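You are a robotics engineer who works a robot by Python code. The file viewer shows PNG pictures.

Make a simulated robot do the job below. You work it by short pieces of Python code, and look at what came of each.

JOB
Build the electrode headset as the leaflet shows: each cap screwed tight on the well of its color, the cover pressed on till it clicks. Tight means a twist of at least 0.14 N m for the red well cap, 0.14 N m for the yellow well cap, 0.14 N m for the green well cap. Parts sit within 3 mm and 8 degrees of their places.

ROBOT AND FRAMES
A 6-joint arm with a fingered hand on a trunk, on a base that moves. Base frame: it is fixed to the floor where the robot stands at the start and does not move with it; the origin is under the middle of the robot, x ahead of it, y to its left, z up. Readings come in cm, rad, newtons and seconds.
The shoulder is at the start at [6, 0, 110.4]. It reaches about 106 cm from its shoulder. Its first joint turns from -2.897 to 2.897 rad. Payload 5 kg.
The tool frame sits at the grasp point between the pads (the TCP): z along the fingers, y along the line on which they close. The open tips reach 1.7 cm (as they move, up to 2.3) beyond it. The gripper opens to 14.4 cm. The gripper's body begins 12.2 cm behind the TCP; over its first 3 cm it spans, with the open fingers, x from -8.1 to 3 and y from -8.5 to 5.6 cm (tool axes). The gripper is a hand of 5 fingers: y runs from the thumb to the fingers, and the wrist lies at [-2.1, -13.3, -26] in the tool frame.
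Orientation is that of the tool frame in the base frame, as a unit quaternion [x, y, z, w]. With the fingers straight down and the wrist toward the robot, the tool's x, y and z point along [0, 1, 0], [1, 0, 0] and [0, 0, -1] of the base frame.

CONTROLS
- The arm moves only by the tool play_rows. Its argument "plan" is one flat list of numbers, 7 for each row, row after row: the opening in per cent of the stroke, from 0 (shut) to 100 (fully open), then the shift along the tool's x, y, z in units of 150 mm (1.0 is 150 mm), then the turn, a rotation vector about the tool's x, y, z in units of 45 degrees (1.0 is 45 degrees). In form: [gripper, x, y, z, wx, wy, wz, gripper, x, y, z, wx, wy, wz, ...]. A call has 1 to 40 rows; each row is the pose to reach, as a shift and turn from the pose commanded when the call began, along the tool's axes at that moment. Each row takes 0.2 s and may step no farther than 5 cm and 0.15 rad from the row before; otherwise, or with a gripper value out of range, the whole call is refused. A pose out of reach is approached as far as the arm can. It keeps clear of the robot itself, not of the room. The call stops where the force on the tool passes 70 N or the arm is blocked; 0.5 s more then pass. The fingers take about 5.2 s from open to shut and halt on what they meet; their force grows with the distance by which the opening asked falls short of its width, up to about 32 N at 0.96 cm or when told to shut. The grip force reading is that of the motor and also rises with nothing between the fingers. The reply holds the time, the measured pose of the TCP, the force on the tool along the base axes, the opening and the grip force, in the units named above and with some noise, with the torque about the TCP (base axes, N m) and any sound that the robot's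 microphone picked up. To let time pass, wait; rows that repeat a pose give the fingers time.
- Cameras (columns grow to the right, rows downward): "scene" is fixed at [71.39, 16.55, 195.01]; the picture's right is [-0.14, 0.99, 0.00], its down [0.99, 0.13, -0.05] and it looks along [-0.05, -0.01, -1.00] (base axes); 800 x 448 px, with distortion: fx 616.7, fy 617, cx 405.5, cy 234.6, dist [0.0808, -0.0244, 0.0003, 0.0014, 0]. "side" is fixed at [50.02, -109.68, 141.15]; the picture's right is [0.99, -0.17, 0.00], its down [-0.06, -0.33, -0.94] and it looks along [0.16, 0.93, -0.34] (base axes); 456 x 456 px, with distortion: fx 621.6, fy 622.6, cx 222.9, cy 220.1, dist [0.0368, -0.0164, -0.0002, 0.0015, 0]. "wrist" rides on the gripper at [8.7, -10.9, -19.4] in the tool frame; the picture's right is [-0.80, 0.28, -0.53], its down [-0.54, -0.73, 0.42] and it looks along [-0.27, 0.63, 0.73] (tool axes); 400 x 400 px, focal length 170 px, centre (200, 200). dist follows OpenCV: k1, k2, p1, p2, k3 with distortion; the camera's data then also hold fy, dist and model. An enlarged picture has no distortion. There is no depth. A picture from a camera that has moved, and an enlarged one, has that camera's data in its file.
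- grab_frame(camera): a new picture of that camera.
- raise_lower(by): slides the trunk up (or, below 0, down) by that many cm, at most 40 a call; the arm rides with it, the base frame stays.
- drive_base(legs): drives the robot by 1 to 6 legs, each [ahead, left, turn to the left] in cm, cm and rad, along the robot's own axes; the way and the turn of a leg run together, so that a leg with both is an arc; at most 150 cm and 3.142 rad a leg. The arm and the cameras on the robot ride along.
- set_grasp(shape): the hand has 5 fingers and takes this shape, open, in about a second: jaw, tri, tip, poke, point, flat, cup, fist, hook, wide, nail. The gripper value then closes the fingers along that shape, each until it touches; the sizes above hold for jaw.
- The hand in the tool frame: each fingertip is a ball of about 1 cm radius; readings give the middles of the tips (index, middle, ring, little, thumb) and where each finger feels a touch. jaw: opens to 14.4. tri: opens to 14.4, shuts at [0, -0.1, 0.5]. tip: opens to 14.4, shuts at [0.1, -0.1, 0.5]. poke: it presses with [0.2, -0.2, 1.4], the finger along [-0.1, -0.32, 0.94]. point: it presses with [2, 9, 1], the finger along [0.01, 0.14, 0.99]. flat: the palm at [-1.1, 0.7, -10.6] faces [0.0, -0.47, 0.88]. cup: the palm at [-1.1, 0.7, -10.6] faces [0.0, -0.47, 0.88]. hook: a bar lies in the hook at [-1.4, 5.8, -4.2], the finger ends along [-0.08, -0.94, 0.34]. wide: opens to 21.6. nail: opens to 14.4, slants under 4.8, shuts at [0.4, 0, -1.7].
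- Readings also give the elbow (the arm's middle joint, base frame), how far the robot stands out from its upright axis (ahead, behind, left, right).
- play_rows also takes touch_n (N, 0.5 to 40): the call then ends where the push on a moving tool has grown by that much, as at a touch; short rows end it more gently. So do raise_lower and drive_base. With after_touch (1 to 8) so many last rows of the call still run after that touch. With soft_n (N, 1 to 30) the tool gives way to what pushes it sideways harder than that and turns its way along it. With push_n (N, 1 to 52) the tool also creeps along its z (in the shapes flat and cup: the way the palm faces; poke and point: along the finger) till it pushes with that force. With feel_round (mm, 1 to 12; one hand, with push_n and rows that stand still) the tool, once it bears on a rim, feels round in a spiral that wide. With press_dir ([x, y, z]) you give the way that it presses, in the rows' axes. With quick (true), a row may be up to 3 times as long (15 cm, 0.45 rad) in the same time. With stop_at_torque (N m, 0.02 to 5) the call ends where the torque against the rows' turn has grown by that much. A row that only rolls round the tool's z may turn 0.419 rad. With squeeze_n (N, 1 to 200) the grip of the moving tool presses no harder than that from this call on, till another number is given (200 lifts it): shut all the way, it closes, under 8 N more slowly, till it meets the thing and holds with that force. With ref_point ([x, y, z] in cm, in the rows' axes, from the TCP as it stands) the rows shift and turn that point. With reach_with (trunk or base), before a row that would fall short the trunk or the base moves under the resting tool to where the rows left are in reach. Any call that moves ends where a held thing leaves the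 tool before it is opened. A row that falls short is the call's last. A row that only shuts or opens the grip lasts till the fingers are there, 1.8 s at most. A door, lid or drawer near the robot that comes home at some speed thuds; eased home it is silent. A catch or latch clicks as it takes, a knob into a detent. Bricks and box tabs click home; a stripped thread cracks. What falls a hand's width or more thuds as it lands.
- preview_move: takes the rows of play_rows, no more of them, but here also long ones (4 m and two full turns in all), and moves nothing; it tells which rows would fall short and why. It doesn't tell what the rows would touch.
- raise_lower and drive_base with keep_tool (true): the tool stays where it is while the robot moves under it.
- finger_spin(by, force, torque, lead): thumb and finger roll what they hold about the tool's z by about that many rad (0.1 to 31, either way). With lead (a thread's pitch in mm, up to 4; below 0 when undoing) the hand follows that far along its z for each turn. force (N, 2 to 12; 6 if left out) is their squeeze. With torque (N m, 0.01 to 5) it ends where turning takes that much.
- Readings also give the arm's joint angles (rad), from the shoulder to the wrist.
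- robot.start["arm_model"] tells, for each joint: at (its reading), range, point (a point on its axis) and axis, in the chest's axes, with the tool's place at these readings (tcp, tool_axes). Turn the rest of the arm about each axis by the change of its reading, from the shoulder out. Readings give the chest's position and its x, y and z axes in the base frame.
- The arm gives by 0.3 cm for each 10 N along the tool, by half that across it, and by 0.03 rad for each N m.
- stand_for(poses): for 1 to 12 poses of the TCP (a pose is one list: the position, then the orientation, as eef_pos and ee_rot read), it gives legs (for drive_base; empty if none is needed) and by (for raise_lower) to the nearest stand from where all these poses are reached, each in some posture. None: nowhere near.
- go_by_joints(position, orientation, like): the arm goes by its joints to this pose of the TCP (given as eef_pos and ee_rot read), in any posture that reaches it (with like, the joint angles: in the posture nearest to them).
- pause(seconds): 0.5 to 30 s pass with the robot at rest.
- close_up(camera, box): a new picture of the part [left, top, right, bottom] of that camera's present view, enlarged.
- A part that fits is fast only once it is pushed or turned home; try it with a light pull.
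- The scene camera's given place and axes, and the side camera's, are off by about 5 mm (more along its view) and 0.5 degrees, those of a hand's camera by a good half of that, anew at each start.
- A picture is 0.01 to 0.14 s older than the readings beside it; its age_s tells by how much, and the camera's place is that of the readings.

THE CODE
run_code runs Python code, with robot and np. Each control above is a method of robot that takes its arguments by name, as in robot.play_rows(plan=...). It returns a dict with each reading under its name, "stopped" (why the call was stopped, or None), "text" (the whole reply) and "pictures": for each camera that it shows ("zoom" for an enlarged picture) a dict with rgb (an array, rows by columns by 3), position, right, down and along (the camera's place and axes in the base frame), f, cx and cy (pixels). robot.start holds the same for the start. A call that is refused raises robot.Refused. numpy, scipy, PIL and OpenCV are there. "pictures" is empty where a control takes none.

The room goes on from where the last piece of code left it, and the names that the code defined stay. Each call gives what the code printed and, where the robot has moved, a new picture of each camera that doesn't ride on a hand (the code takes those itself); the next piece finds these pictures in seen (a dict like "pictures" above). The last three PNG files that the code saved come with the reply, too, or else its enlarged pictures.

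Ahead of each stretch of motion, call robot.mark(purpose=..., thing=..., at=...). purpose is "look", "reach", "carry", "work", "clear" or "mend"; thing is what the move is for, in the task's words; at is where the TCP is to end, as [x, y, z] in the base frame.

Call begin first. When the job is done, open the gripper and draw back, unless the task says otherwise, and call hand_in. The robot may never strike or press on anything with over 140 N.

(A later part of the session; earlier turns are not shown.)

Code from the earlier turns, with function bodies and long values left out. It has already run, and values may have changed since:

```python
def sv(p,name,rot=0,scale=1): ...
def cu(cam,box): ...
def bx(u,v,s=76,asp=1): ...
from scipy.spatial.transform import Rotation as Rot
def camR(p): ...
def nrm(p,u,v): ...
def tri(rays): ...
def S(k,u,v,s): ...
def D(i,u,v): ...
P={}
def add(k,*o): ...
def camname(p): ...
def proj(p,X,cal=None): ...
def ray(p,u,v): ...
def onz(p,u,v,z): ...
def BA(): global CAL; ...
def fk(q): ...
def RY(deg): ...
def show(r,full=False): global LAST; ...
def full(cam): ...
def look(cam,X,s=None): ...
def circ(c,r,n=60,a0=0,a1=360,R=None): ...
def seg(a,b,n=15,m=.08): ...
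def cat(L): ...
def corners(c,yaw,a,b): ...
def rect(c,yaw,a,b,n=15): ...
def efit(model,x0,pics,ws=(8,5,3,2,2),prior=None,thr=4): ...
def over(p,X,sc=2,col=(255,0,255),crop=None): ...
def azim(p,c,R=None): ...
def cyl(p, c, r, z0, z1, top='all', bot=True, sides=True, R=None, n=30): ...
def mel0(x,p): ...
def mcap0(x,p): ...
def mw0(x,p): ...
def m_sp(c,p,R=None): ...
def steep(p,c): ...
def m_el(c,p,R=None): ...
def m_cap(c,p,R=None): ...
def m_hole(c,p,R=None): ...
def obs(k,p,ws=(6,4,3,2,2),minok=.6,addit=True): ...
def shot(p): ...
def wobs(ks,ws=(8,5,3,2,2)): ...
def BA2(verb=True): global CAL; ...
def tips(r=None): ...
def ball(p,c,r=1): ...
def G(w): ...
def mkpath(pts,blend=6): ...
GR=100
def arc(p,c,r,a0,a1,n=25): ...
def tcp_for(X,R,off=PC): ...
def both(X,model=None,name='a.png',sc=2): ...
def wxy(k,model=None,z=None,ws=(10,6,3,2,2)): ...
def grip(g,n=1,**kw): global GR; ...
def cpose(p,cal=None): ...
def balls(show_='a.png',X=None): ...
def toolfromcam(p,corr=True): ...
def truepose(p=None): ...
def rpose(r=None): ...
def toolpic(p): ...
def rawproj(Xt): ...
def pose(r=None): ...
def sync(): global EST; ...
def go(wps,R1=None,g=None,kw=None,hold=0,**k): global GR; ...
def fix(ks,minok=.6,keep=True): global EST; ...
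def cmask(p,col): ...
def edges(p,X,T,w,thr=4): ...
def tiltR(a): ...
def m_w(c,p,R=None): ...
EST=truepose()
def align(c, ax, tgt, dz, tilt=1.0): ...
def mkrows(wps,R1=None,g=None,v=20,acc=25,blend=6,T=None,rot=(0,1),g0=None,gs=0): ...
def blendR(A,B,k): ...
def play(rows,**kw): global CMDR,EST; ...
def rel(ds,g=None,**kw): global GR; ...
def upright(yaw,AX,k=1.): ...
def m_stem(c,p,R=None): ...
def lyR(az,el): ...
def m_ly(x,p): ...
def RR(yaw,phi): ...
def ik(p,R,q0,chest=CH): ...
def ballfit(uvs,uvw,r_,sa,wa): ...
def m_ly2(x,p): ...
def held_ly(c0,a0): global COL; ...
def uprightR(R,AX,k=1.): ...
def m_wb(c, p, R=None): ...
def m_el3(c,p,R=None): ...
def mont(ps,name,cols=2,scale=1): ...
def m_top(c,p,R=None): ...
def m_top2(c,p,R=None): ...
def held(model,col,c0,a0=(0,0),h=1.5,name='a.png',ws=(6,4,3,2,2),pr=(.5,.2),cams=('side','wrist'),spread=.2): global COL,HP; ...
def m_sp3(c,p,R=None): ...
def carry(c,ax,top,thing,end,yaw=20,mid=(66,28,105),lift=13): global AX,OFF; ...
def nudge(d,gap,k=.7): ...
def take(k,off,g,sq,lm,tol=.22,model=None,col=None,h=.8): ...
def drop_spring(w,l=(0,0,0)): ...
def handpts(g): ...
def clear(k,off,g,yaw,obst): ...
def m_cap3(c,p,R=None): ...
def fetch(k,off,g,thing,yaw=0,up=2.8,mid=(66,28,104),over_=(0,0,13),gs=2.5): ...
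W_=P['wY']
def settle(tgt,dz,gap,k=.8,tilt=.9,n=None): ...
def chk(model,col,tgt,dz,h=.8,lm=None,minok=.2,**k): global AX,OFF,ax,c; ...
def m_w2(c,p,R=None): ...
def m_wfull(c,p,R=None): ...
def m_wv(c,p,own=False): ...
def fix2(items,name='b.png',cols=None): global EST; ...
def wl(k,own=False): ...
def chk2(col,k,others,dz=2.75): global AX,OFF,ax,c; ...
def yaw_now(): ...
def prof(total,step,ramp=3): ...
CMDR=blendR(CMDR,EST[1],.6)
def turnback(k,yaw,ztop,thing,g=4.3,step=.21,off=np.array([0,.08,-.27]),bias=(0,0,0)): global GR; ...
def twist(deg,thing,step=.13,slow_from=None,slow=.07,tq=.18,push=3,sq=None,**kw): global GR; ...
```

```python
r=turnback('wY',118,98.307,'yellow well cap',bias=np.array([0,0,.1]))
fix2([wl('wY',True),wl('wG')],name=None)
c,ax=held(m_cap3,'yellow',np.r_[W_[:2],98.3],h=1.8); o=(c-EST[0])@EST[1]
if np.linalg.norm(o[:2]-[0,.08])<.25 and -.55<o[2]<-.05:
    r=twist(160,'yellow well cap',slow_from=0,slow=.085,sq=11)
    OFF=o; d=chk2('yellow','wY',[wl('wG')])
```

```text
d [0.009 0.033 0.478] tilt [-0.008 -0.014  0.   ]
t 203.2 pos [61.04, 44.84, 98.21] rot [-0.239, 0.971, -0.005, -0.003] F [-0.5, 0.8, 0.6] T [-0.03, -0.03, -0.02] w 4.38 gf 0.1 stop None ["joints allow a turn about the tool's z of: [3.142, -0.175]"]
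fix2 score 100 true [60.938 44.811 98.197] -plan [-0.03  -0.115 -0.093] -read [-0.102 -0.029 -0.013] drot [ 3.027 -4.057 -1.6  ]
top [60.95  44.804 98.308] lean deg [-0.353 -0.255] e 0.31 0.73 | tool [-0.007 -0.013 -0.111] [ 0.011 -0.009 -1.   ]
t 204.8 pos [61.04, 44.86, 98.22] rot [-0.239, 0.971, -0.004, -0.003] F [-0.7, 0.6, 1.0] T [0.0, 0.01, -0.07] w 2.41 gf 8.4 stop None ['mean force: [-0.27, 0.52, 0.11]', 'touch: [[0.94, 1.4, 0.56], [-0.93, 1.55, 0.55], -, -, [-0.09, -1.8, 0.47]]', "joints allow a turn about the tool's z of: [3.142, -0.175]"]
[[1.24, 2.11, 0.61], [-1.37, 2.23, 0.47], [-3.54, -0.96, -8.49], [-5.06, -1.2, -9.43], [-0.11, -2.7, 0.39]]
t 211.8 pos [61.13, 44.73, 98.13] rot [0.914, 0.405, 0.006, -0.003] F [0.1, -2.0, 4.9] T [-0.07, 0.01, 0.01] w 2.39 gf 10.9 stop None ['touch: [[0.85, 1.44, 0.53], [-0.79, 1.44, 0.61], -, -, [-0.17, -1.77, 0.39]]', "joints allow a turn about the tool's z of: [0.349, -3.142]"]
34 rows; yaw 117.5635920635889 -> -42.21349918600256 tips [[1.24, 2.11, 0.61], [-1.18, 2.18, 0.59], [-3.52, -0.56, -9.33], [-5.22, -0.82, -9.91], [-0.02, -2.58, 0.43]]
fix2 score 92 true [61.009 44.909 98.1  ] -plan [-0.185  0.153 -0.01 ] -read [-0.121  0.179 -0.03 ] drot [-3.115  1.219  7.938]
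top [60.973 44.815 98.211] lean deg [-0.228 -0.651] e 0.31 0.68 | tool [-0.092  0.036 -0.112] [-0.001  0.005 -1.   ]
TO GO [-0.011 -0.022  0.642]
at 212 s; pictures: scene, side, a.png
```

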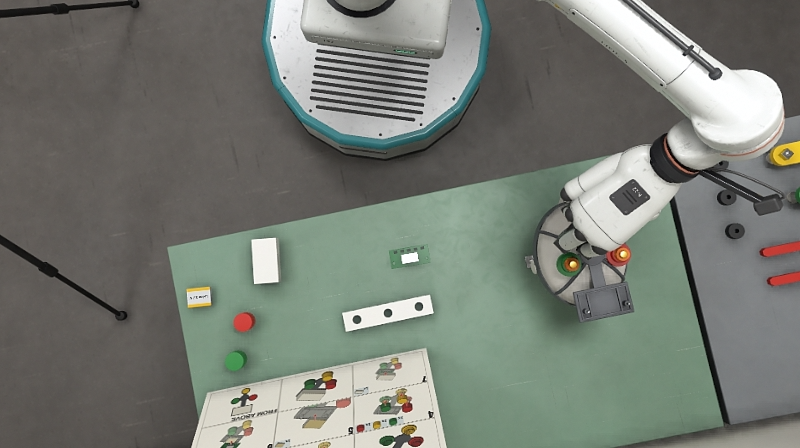

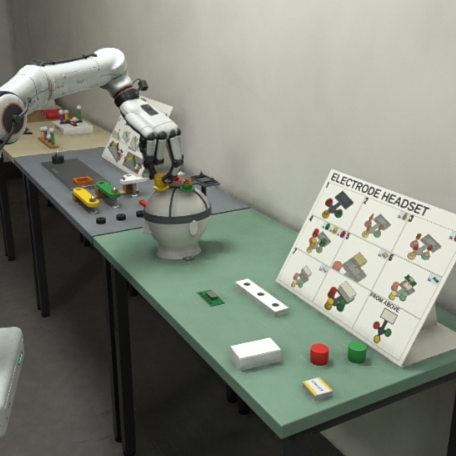

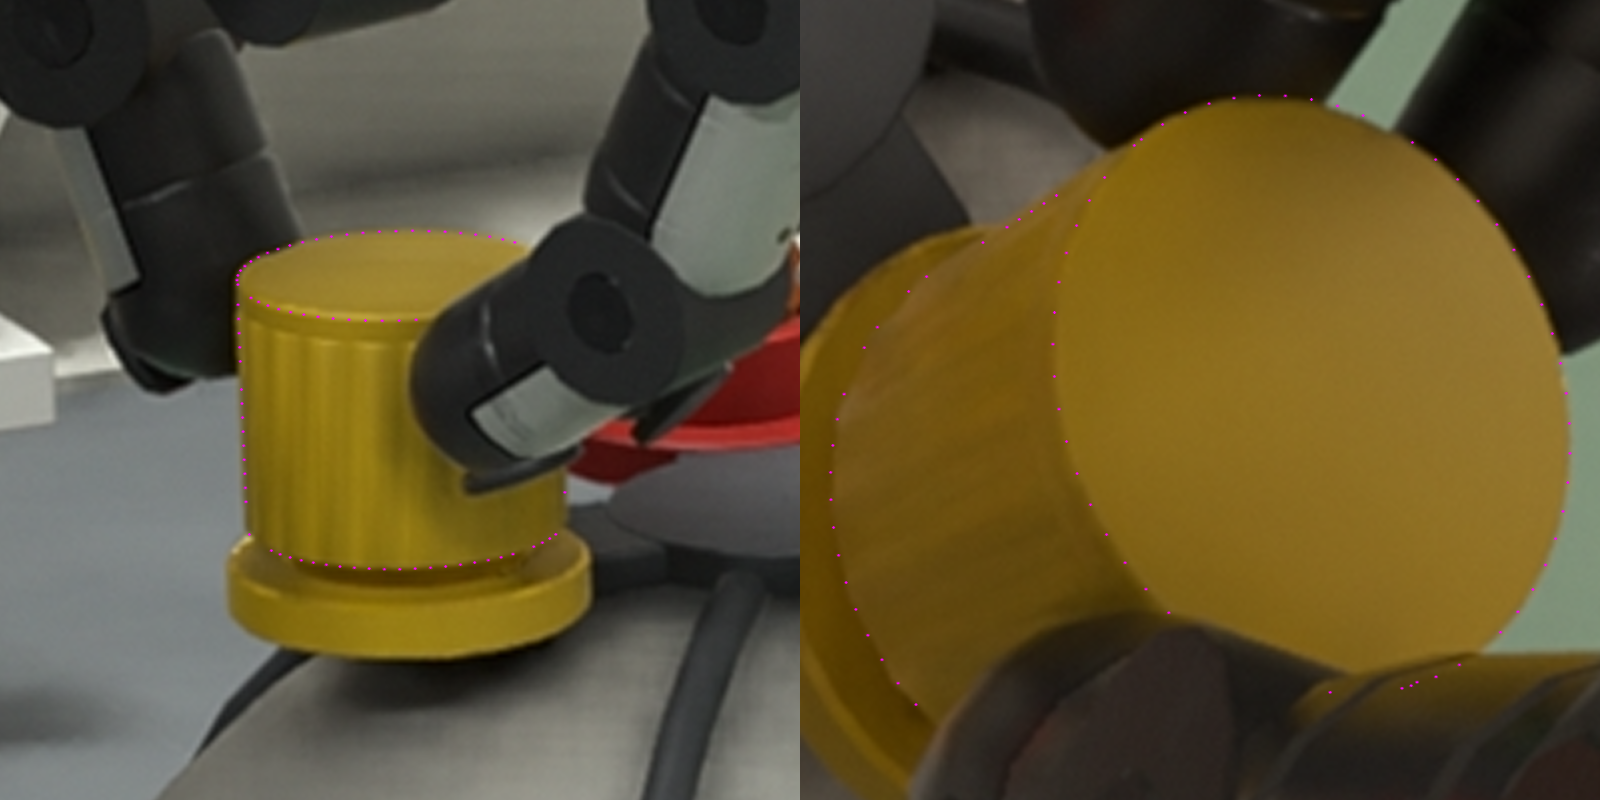

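```python
def stroke(k,col,y1,y2,lm1,lm2,step=.1,slow_from=None,slow=.07,sq=11,tq=.18,bz=0.,g=4.2,zo=-.27):
    global c,ax,OFF
    thing=col+' well cap'
    turnback(k,y1,c[2],thing,g=g,bias=np.array([0,0,bz]),off=np.array([0,.08,zo]))
    fix2([wl(k,True)]+lm1,name=None)
    c,ax=held(m_cap3,col,np.r_[P[k][:2],c[2]],h=1.8); o=(c-EST[0])@EST[1]
    if LAST['stopped'] is None and np.linalg.norm(o[:2]-[0,.08])<.25 and -.55<o[2]<-.03:
        r=twist(y1-y2,thing,step=step,slow_from=slow_from,slow=slow,sq=sq,tq=tq)
        OFF=o; chk2(col,k,lm2); return r
    print('NOT GRIPPED',o)
r=stroke('wY','yellow',118,-42,[wl('wG')],[wl('wG'),wl('wR')])
```

```text
d [-0.094 -0.061 -0.012] tilt [ 0.001 -0.01   0.   ]
t 217.2 pos [60.88, 44.77, 97.9] rot [-0.237, 0.972, 0.001, -0.006] F [0.1, -0.1, -0.2] T [0.02, -0.01, 0.01] w 4.24 gf 0.1 stop None ["joints allow a turn about the tool's z of: [3.142, -0.349]"]
fix2 score 96 true [60.783 44.75  97.839] -plan [-0.132 -0.097 -0.249] -read [-0.097 -0.02  -0.061] drot [ 0.712 -7.288 -1.807]
top [60.949 44.812 98.219] lean deg [-0.307 -0.313] e 0.3 0.7 | tool [-0.174 -0.021 -0.38 ] [ 0.012 -0.    -1.   ]
t 218.9 pos [60.89, 44.74, 97.86] rot [-0.236, 0.972, 0.0, -0.007] F [-0.2, 0.1, -1.2] T [0.02, -0.02, 0.01] w 2.64 gf 7.9 stop None ['mean force: [-0.09, -0.08, 0.06]', 'touch: [[0.7, 1.42, 0.62], [-0.91, 1.47, 0.54], -, -, [-0.01, -1.82, 0.41]]', "joints allow a turn about the tool's z of: [3.142, -0.349]"]
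[[1.2, 2.07, 0.55], [-1.2, 2.27, 0.53], [-3.5, -0.99, -8.41], [-5.11, -0.99, -9.25], [0.01, -2.68, 0.41]]
t 225.2 pos [61.07, 44.84, 97.83] rot [0.914, 0.405, 0.005, -0.002] F [5.6, 2.8, 2.9] T [0.07, -0.02, 0.02] w 2.36 gf 10.7 stop None ['touch: [[0.76, 1.45, 0.58], [-0.89, 1.54, 0.63], -, -, [0.18, -1.71, 0.52]]', "joints allow a turn about the tool's z of: [0.349, -3.142]"]
30 rows; yaw 117.30204027312261 -> -42.21691959464566 tips [[1.36, 1.99, 0.58], [-1.26, 2.17, 0.65], [-3.55, -0.61, -9.31], [-5.35, -0.7, -10.04], [0.01, -2.55, 0.48]]
fix2 score 162 true [61.005 44.935 97.728] -plan [-0.113  0.121 -0.009] -read [-0.065  0.095 -0.102] drot [ 2.007 -0.827  3.707]
top [60.961 44.788 98.129] lean deg [-0.287 -1.07 ] e 0.26 0.7 | tool [-0.133  0.065 -0.403] [-0.004  0.008 -1.   ]
TO GO [-0.002 -0.016  0.724]
at 225 s; pictures: scene, side, a.png
```

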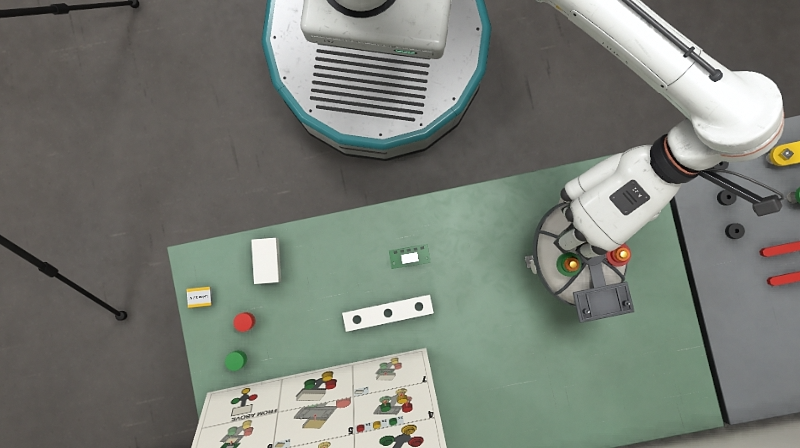

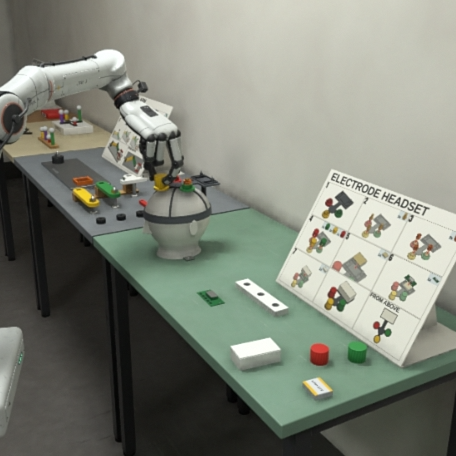

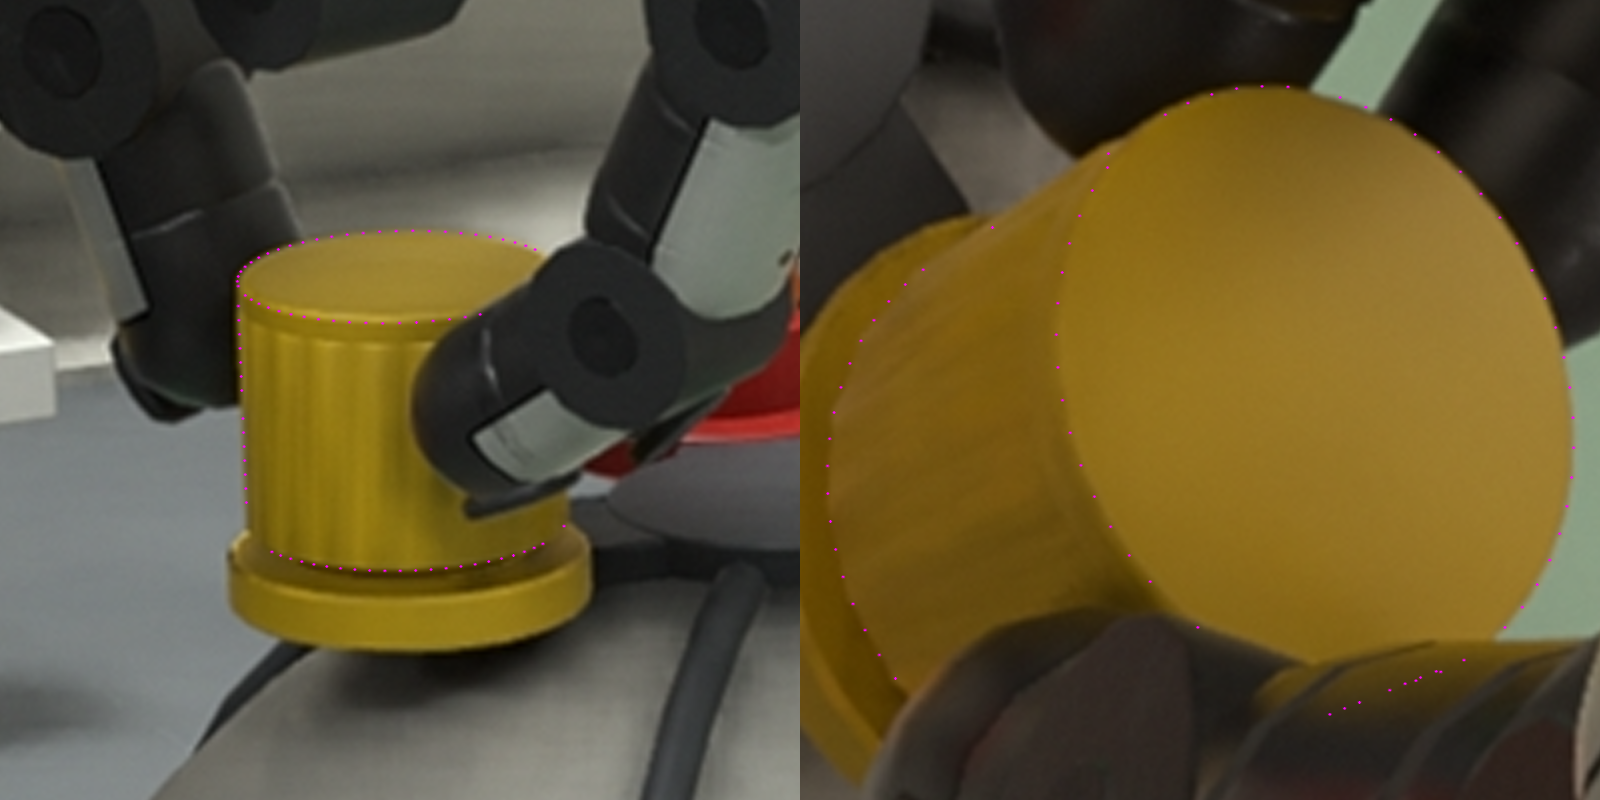

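```python
r=stroke('wY','yellow',118,-42,[wl('wG')],[wl('wG'),wl('wR')],step=.11,slow_from=60,slow=.075,bz=.03)
```

```text
d [-0.007 -0.015  0.248] tilt [-0.    -0.013  0.   ]
t 231.7 pos [60.88, 44.59, 97.88] rot [-0.236, 0.972, -0.002, -0.003] F [0.1, 0.1, -0.6] T [0.0, 0.0, 0.0] w 4.12 gf 0.2 stop None ["joints allow a turn about the tool's z of: [3.142, -0.349]"]
fix2 score 96 true [60.711 44.598 97.804] -plan [-0.287 -0.321 -0.172] -read [-0.169  0.008 -0.076] drot [ 0.031 -4.248 -0.252]
top [60.952 44.81  98.13 ] lean deg [-0.244 -0.3  ] e 0.28 0.72 | tool [-0.31   0.076 -0.328] [ 0.009 -0.007 -1.   ]
NOT GRIPPED [-0.31   0.076 -0.328]
at 232 s; pictures: scene, side, a.png
```

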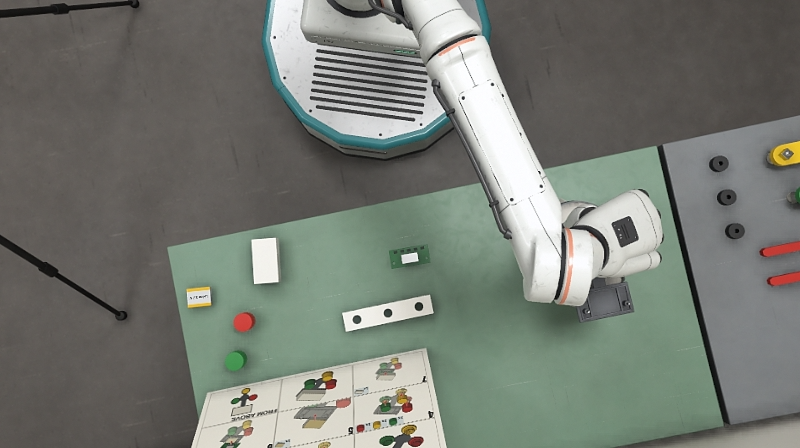

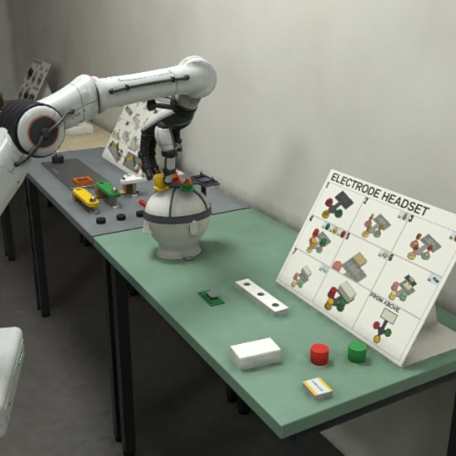

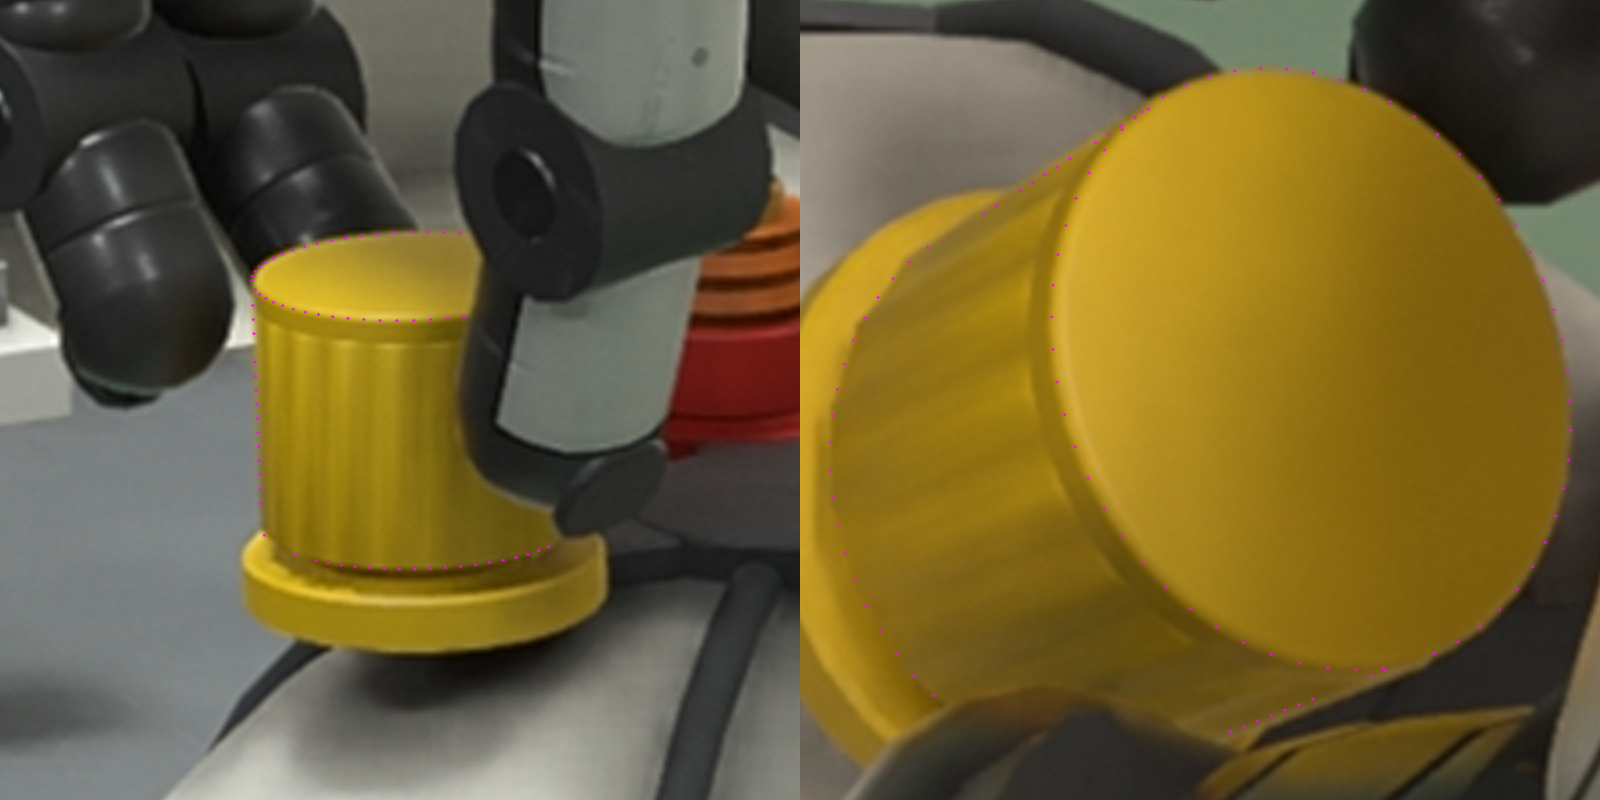

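```python
def regrip(o,sq,zo=-.27):
    e=EST[1]@(o-[0,.06,zo])
    if np.linalg.norm(e[:2])>.16 or abs(e[2])>.17:
        e=e*.7; rel([e*.5,e,e],[GR,G(3.6),0],squeeze_n=sq)
    else: rel([[0,0,0]],0,squeeze_n=sq)
def stroke(k,col,y1,y2,lm1,lm2,step=.1,slow_from=None,slow=.07,sq=11,tq=.18,bias=(.13,.02,.06),g=4.2,zo=-.27):
    global c,ax,OFF
    thing=col+' well cap'
    turnback(k,y1,c[2],thing,g=g,bias=np.array(bias),off=np.array([0,.08,zo]))
    fix2([wl(k,True)]+lm1,name=None)
    c,ax=held(m_cap3,col,np.r_[P[k][:2],c[2]],h=1.8); o=(c-EST[0])@EST[1]
    if LAST['stopped'] is None and np.linalg.norm(o[:2]-[0,.08])<.45 and -.7<o[2]<.1:
        robot.mark(purpose='work',thing=thing,at=EST[0].tolist()); regrip(o,sq,zo); OFF=(c-EST[0])@EST[1]
        r=twist(y1-y2,thing,step=step,slow_from=slow_from,slow=slow,sq=sq,tq=tq)
        chk2(col,k,lm2); return r
    print('NOT GRIPPED',o)
robot.mark(purpose='work',thing='yellow well cap',at=EST[0].tolist())
regrip((c-EST[0])@EST[1],11); OFF=(c-EST[0])@EST[1]
r=twist(160,'yellow well cap',step=.11,slow_from=60,slow=.075)
d=chk2('yellow','wY',[wl('wG'),wl('wR')])
```

```text
t 233.3 pos [61.22, 44.74, 97.72] rot [-0.236, 0.972, -0.004, -0.004] F [2.5, -4.5, 0.7] T [-0.02, -0.02, 0.03] w 3.23 gf 10.7 stop None ['touch: [[0.73, 1.62, 0.5], [-0.83, 1.65, 0.37], -, -, [-0.08, -1.6, 0.33]]', "joints allow a turn about the tool's z of: [3.142, -0.349]"]
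t 240.6 pos [60.97, 44.96, 97.54] rot [0.915, 0.404, 0.0, -0.003] F [-0.2, 3.6, 3.9] T [0.04, -0.02, 0.05] w 3.23 gf 10.9 stop None ['touch: [[0.74, 1.69, 0.51], [-0.96, 1.52, 0.36], -, -, [0.0, -1.41, 0.35]]', "joints allow a turn about the tool's z of: [0.349, -3.142]"]
35 rows; yaw 117.2797605067557 -> -42.32638464483773 tips [[1.22, 2.38, 0.56], [-1.28, 2.26, 0.45], [-3.56, -0.59, -9.23], [-5.21, -0.81, -9.96], [0.08, -2.4, 0.27]]
fix2 score 171 true [60.837 44.978 97.533] -plan [-0.175  0.069  0.046] -read [-0.133  0.018 -0.007] drot [ 6.429 -0.171  2.172]
top [60.976 44.786 98.039] lean deg [ 0.065 -1.033] e 0.39 0.75 | tool [-0.045  0.226 -0.508] [-0.005  0.003 -1.   ]
TO GO [ 0.    -0.011  0.814]
at 241 s; pictures: scene, side, a.png
```

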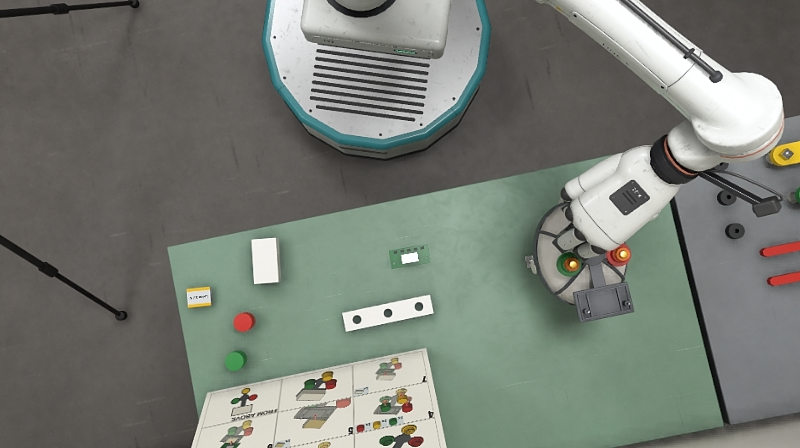

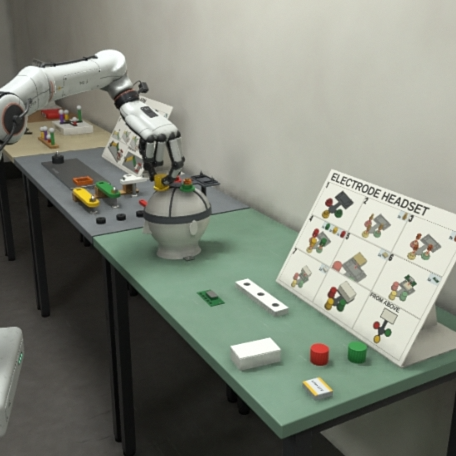

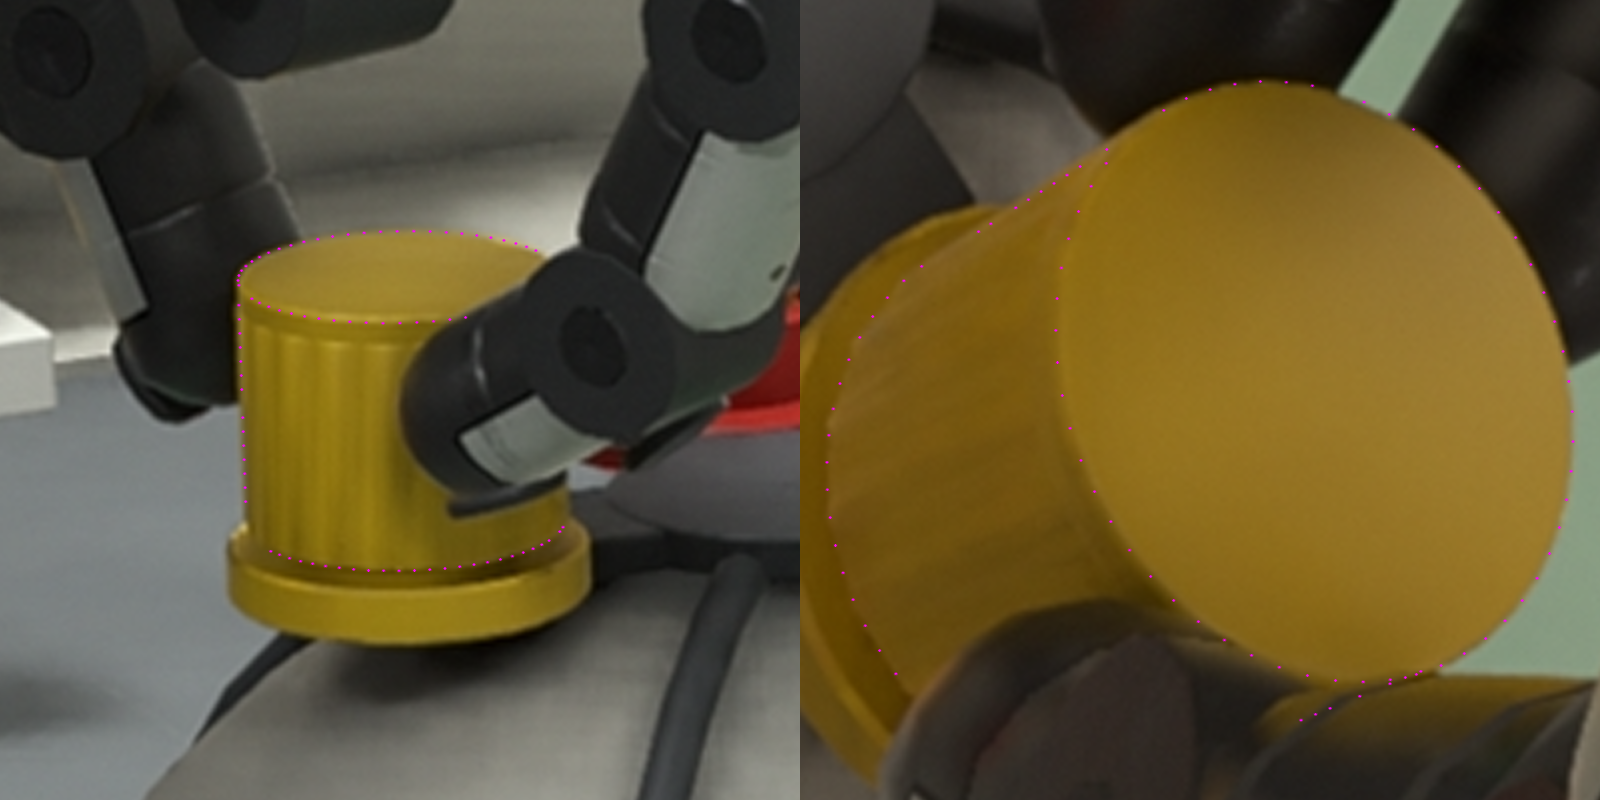

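```python
r=stroke('wY','yellow',118,-42,[wl('wG')],[wl('wG'),wl('wR')],step=.085,slow_from=0,slow=.085,bias=(.13,.02,.1))
```

```text
d [ 0.204 -0.026  0.453] tilt [-0.01  -0.007  0.   ]
t 245.9 pos [61.2, 44.71, 97.75] rot [-0.24, 0.971, -0.001, 0.001] F [0.4, 0.1, 0.3] T [0.01, 0.01, 0.04] w 3.99 gf 0.1 stop None ["joints allow a turn about the tool's z of: [3.142, -0.349]"]
fix2 score 105 true [61.155 44.741 97.748] -plan [ 0.114 -0.211 -0.238] -read [-0.045  0.031 -0.002] drot [ 1.705 -6.393  0.009]
top [60.951 44.812 98.044] lean deg [-0.169 -0.273] e 0.31 0.76 | tool [ 0.146  0.156 -0.298] [-0.003 -0.007 -1.   ]
t 247.6 pos [61.17, 44.74, 97.81] rot [-0.24, 0.971, -0.002, 0.001] F [2.3, -1.8, -0.1] T [0.03, 0.01, -0.02] w 3.07 gf 11.1 stop None ['touch: [[1.06, 1.61, 0.5], [-0.68, 1.69, 0.37], -, -, [-0.13, -1.53, 0.37]]', "joints allow a turn about the tool's z of: [3.142, -0.349]"]
t 254.7 pos [60.84, 44.83, 97.49] rot [0.914, 0.407, 0.001, 0.0] F [-2.5, -0.7, 2.5] T [0.0, -0.08, 0.05] w 3.07 gf 11.2 stop None ['touch: [[0.89, 1.59, 0.46], [-0.76, 1.71, 0.41], -, -, [-0.11, -1.57, 0.32]]', "joints allow a turn about the tool's z of: [0.349, -3.142]"]
34 rows; yaw 117.76606416874213 -> -41.90963165514015 tips [[1.25, 2.26, 0.49], [-1.18, 2.31, 0.45], [-3.47, -0.61, -9.3], [-5.23, -0.79, -10.01], [0.02, -2.33, 0.27]]
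fix2 score 164 true [60.83  44.926 97.546] -plan [-0.088  0.111  0.015] -read [-0.01   0.096  0.056] drot [4.2   1.37  3.029]
top [60.968 44.796 97.946] lean deg [ 0.085 -0.93 ] e 0.26 0.71 | tool [-0.004  0.188 -0.4  ] [-0.007  0.009 -1.   ]
TO GO [ 0.01  -0.016  0.907]
at 255 s; pictures: scene, side, a.png
```

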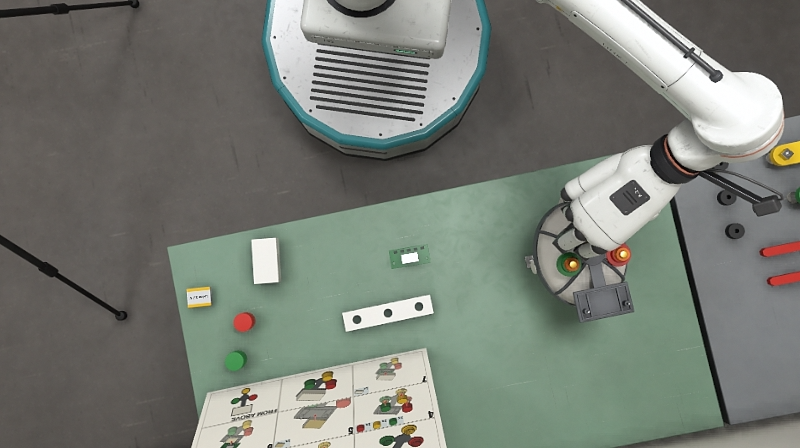

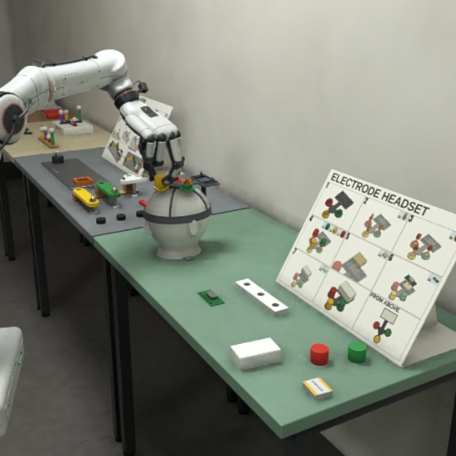

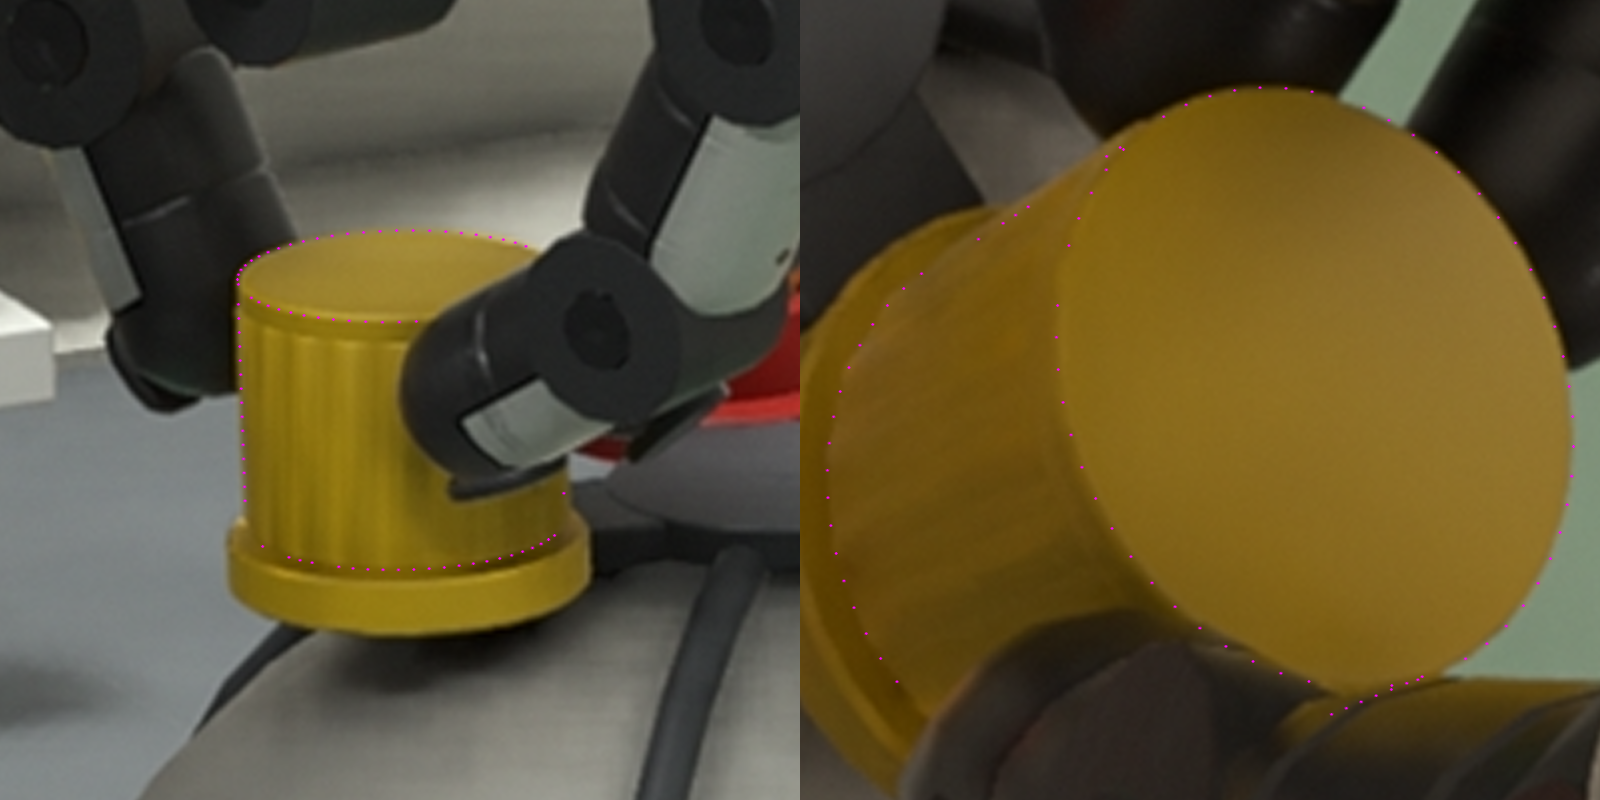

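```python
r=stroke('wY','yellow',118,-42,[wl('wG')],[wl('wG'),wl('wR')],step=.075,slow_from=0,slow=.075,bias=(.1,.02,.12))
```

```text
d [ 0.146 -0.039  0.325] tilt [-0.003 -0.004  0.   ]
t 260.0 pos [61.25, 44.87, 97.58] rot [-0.239, 0.971, -0.002, -0.003] F [0.3, 0.4, -0.3] T [-0.04, 0.02, -0.01] w 4.32 gf 0.0 stop None ["joints allow a turn about the tool's z of: [3.142, -0.349]"]
fix2 score 98 true [61.159 44.77  97.633] -plan [ 0.183 -0.117 -0.238] -read [-0.091 -0.1    0.053] drot [ 1.853 -5.724 -1.813]
top [60.953 44.819 97.949] lean deg [-0.24  -0.296] e 0.32 0.75 | tool [ 0.16   0.138 -0.317] [ 0.007 -0.006 -1.   ]
t 261.7 pos [61.13, 44.7, 97.64] rot [-0.239, 0.971, -0.003, -0.004] F [1.4, -0.6, 0.6] T [0.0, -0.04, -0.03] w 3.45 gf 11.1 stop None ['touch: [[0.87, 1.74, 0.51], [-0.92, 1.66, 0.42], -, -, [0.08, -1.62, 0.35]]', "joints allow a turn about the tool's z of: [3.142, -0.349]"]
t 269.7 pos [60.85, 44.83, 97.46] rot [0.851, 0.525, 0.003, -0.002] F [-1.1, -0.7, 0.5] T [0.0, -0.04, 0.16] w 3.05 gf 11.4 stop stopped in row 35: the torque grew by the amount asked; the commanded pose is now the measured one ['touch: [[0.84, 1.79, 0.53], [-0.84, 1.63, 0.51], -, -, [0.05, -1.48, 0.28]]', "joints allow a turn about the tool's z of: [0.524, -2.793]", 'stopped in row 35: the torque grew by the amount asked; the commanded pose is now the measured one']
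38 rows; yaw 117.55117271784175 -> -26.589872356917986 tips [[1.21, 2.25, 0.51], [-1.36, 2.22, 0.53], [-3.44, -0.57, -9.25], [-5.21, -0.71, -9.96], [0.05, -2.43, 0.33]]
fix2 score 153 true [60.751 44.908 97.45 ] -plan [-0.166  0.092  0.006] -read [-0.099  0.078 -0.01 ] drot [ 1.809 -0.73   3.275]
top [60.965 44.79  97.867] lean deg [-0.175 -0.67 ] e 0.39 0.71 | tool [-0.006  0.245 -0.417] [-0.003  0.002 -1.   ]
TO GO [-0.001  0.002  0.987]
at 270 s; pictures: scene, side, a.png
```

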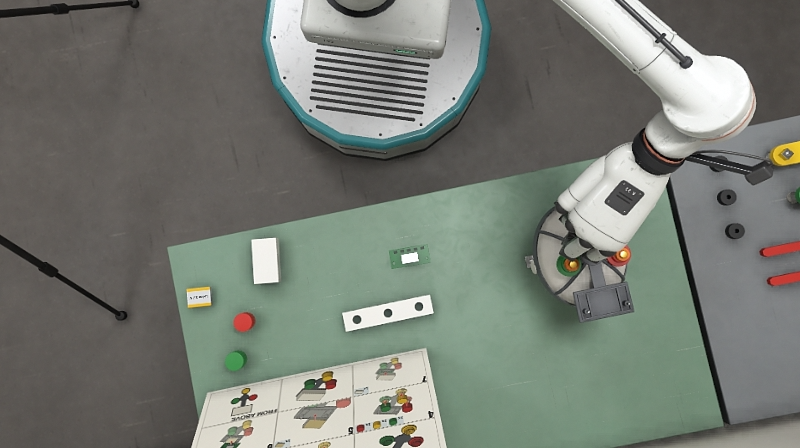

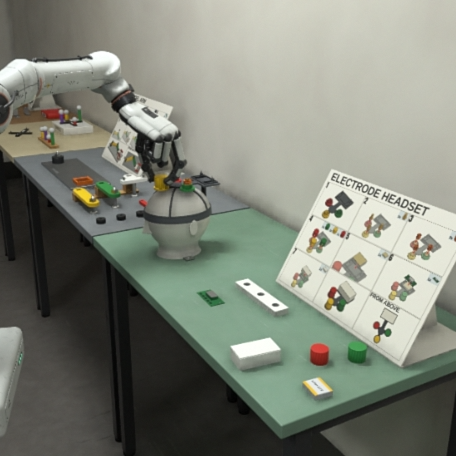

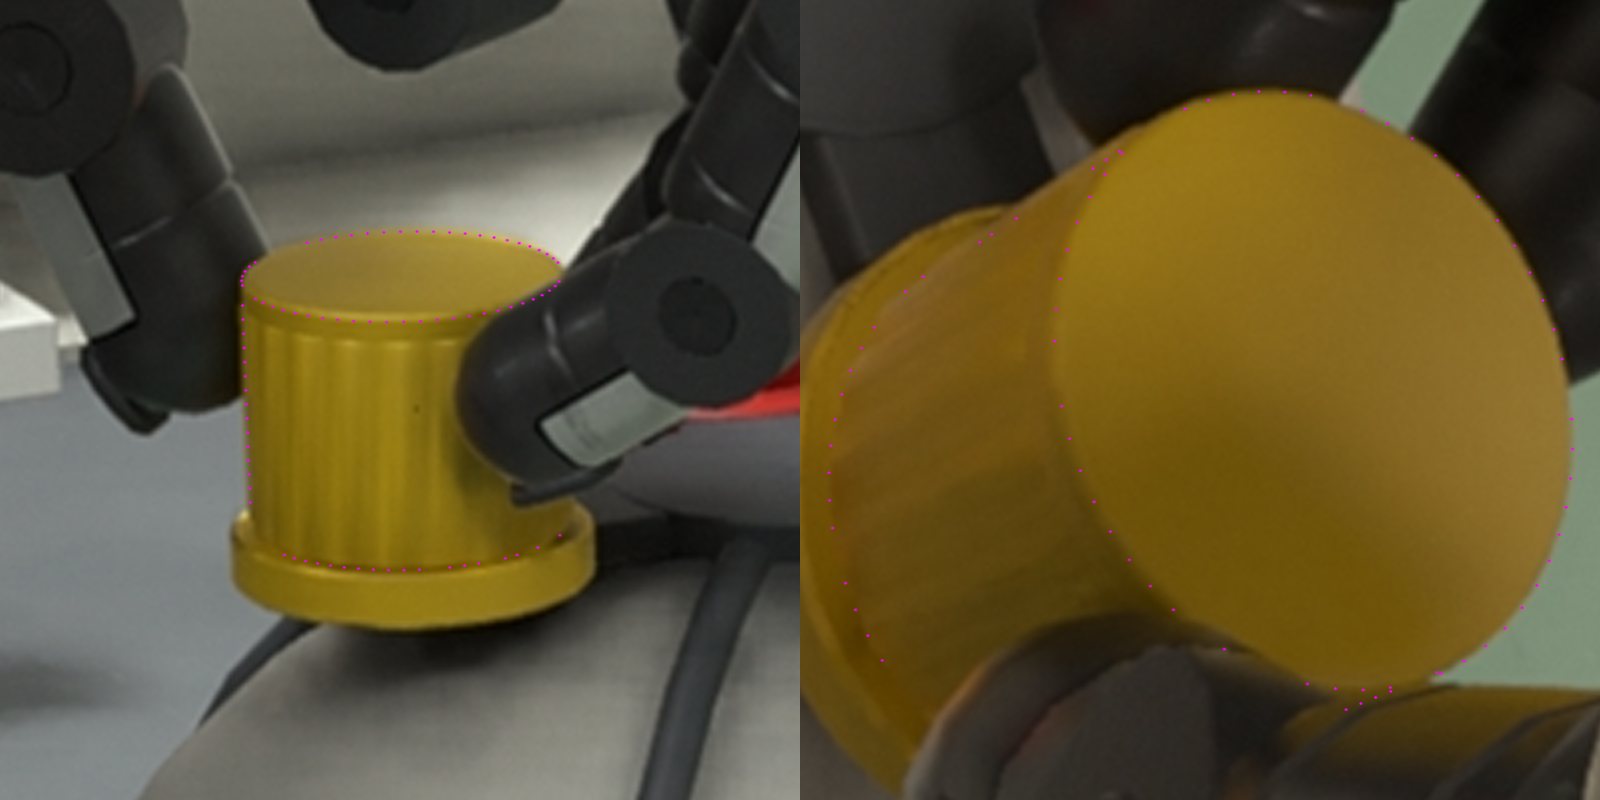

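```python
def snug(tq=.06,n=8,step=.018):
    a=np.array([0,0,-1.])@CMDR; y0=yaw_now()
    r=play([[GR,0,0,0,*(a*step*(i+1)/(np.pi/4))] for i in range(n)],stop_at_torque=tq); print('yaw',y0,'->',yaw_now()); return r
g_=robot.grab_frame(camera='side'); print({k:v for k,v in g_.items() if k not in('pictures',)})
r=snug()
d=chk2('yellow','wY',[wl('wG'),wl('wR')])
```

```text
{'stopped': None, 'text': 'taken', 'taken': ''}
t 271.6 pos [60.89, 44.84, 97.5] rot [0.869, 0.494, 0.002, -0.002] F [-1.1, 0.3, 0.7] T [0.0, -0.04, 0.19] w 2.91 gf 10.8 stop stopped in row 6: the torque grew by the amount asked; the commanded pose is now the measured one ['touch: [[0.81, 1.71, 0.48], [-0.97, 1.56, 0.49], -, -, [0.15, -1.47, 0.33]]', "joints allow a turn about the tool's z of: [0.524, -2.967]", 'stopped in row 6: the torque grew by the amount asked; the commanded pose is now the measured one']
yaw -26.469608416695245 -> -30.740221774264956
fix2 score 153 true [60.788 44.933 97.496] -plan [-0.086  0.087  0.058] -read [-0.102  0.093 -0.004] drot [ 4.127 -1.845  3.676]
top [60.971 44.786 97.874] lean deg [ 0.111 -0.866] e 0.36 0.73 | tool [-0.029  0.232 -0.378] [-0.002  0.007 -1.   ]
TO GO [ 0.007 -0.003  0.979]
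at 272 s; pictures: scene, side, a.png
```

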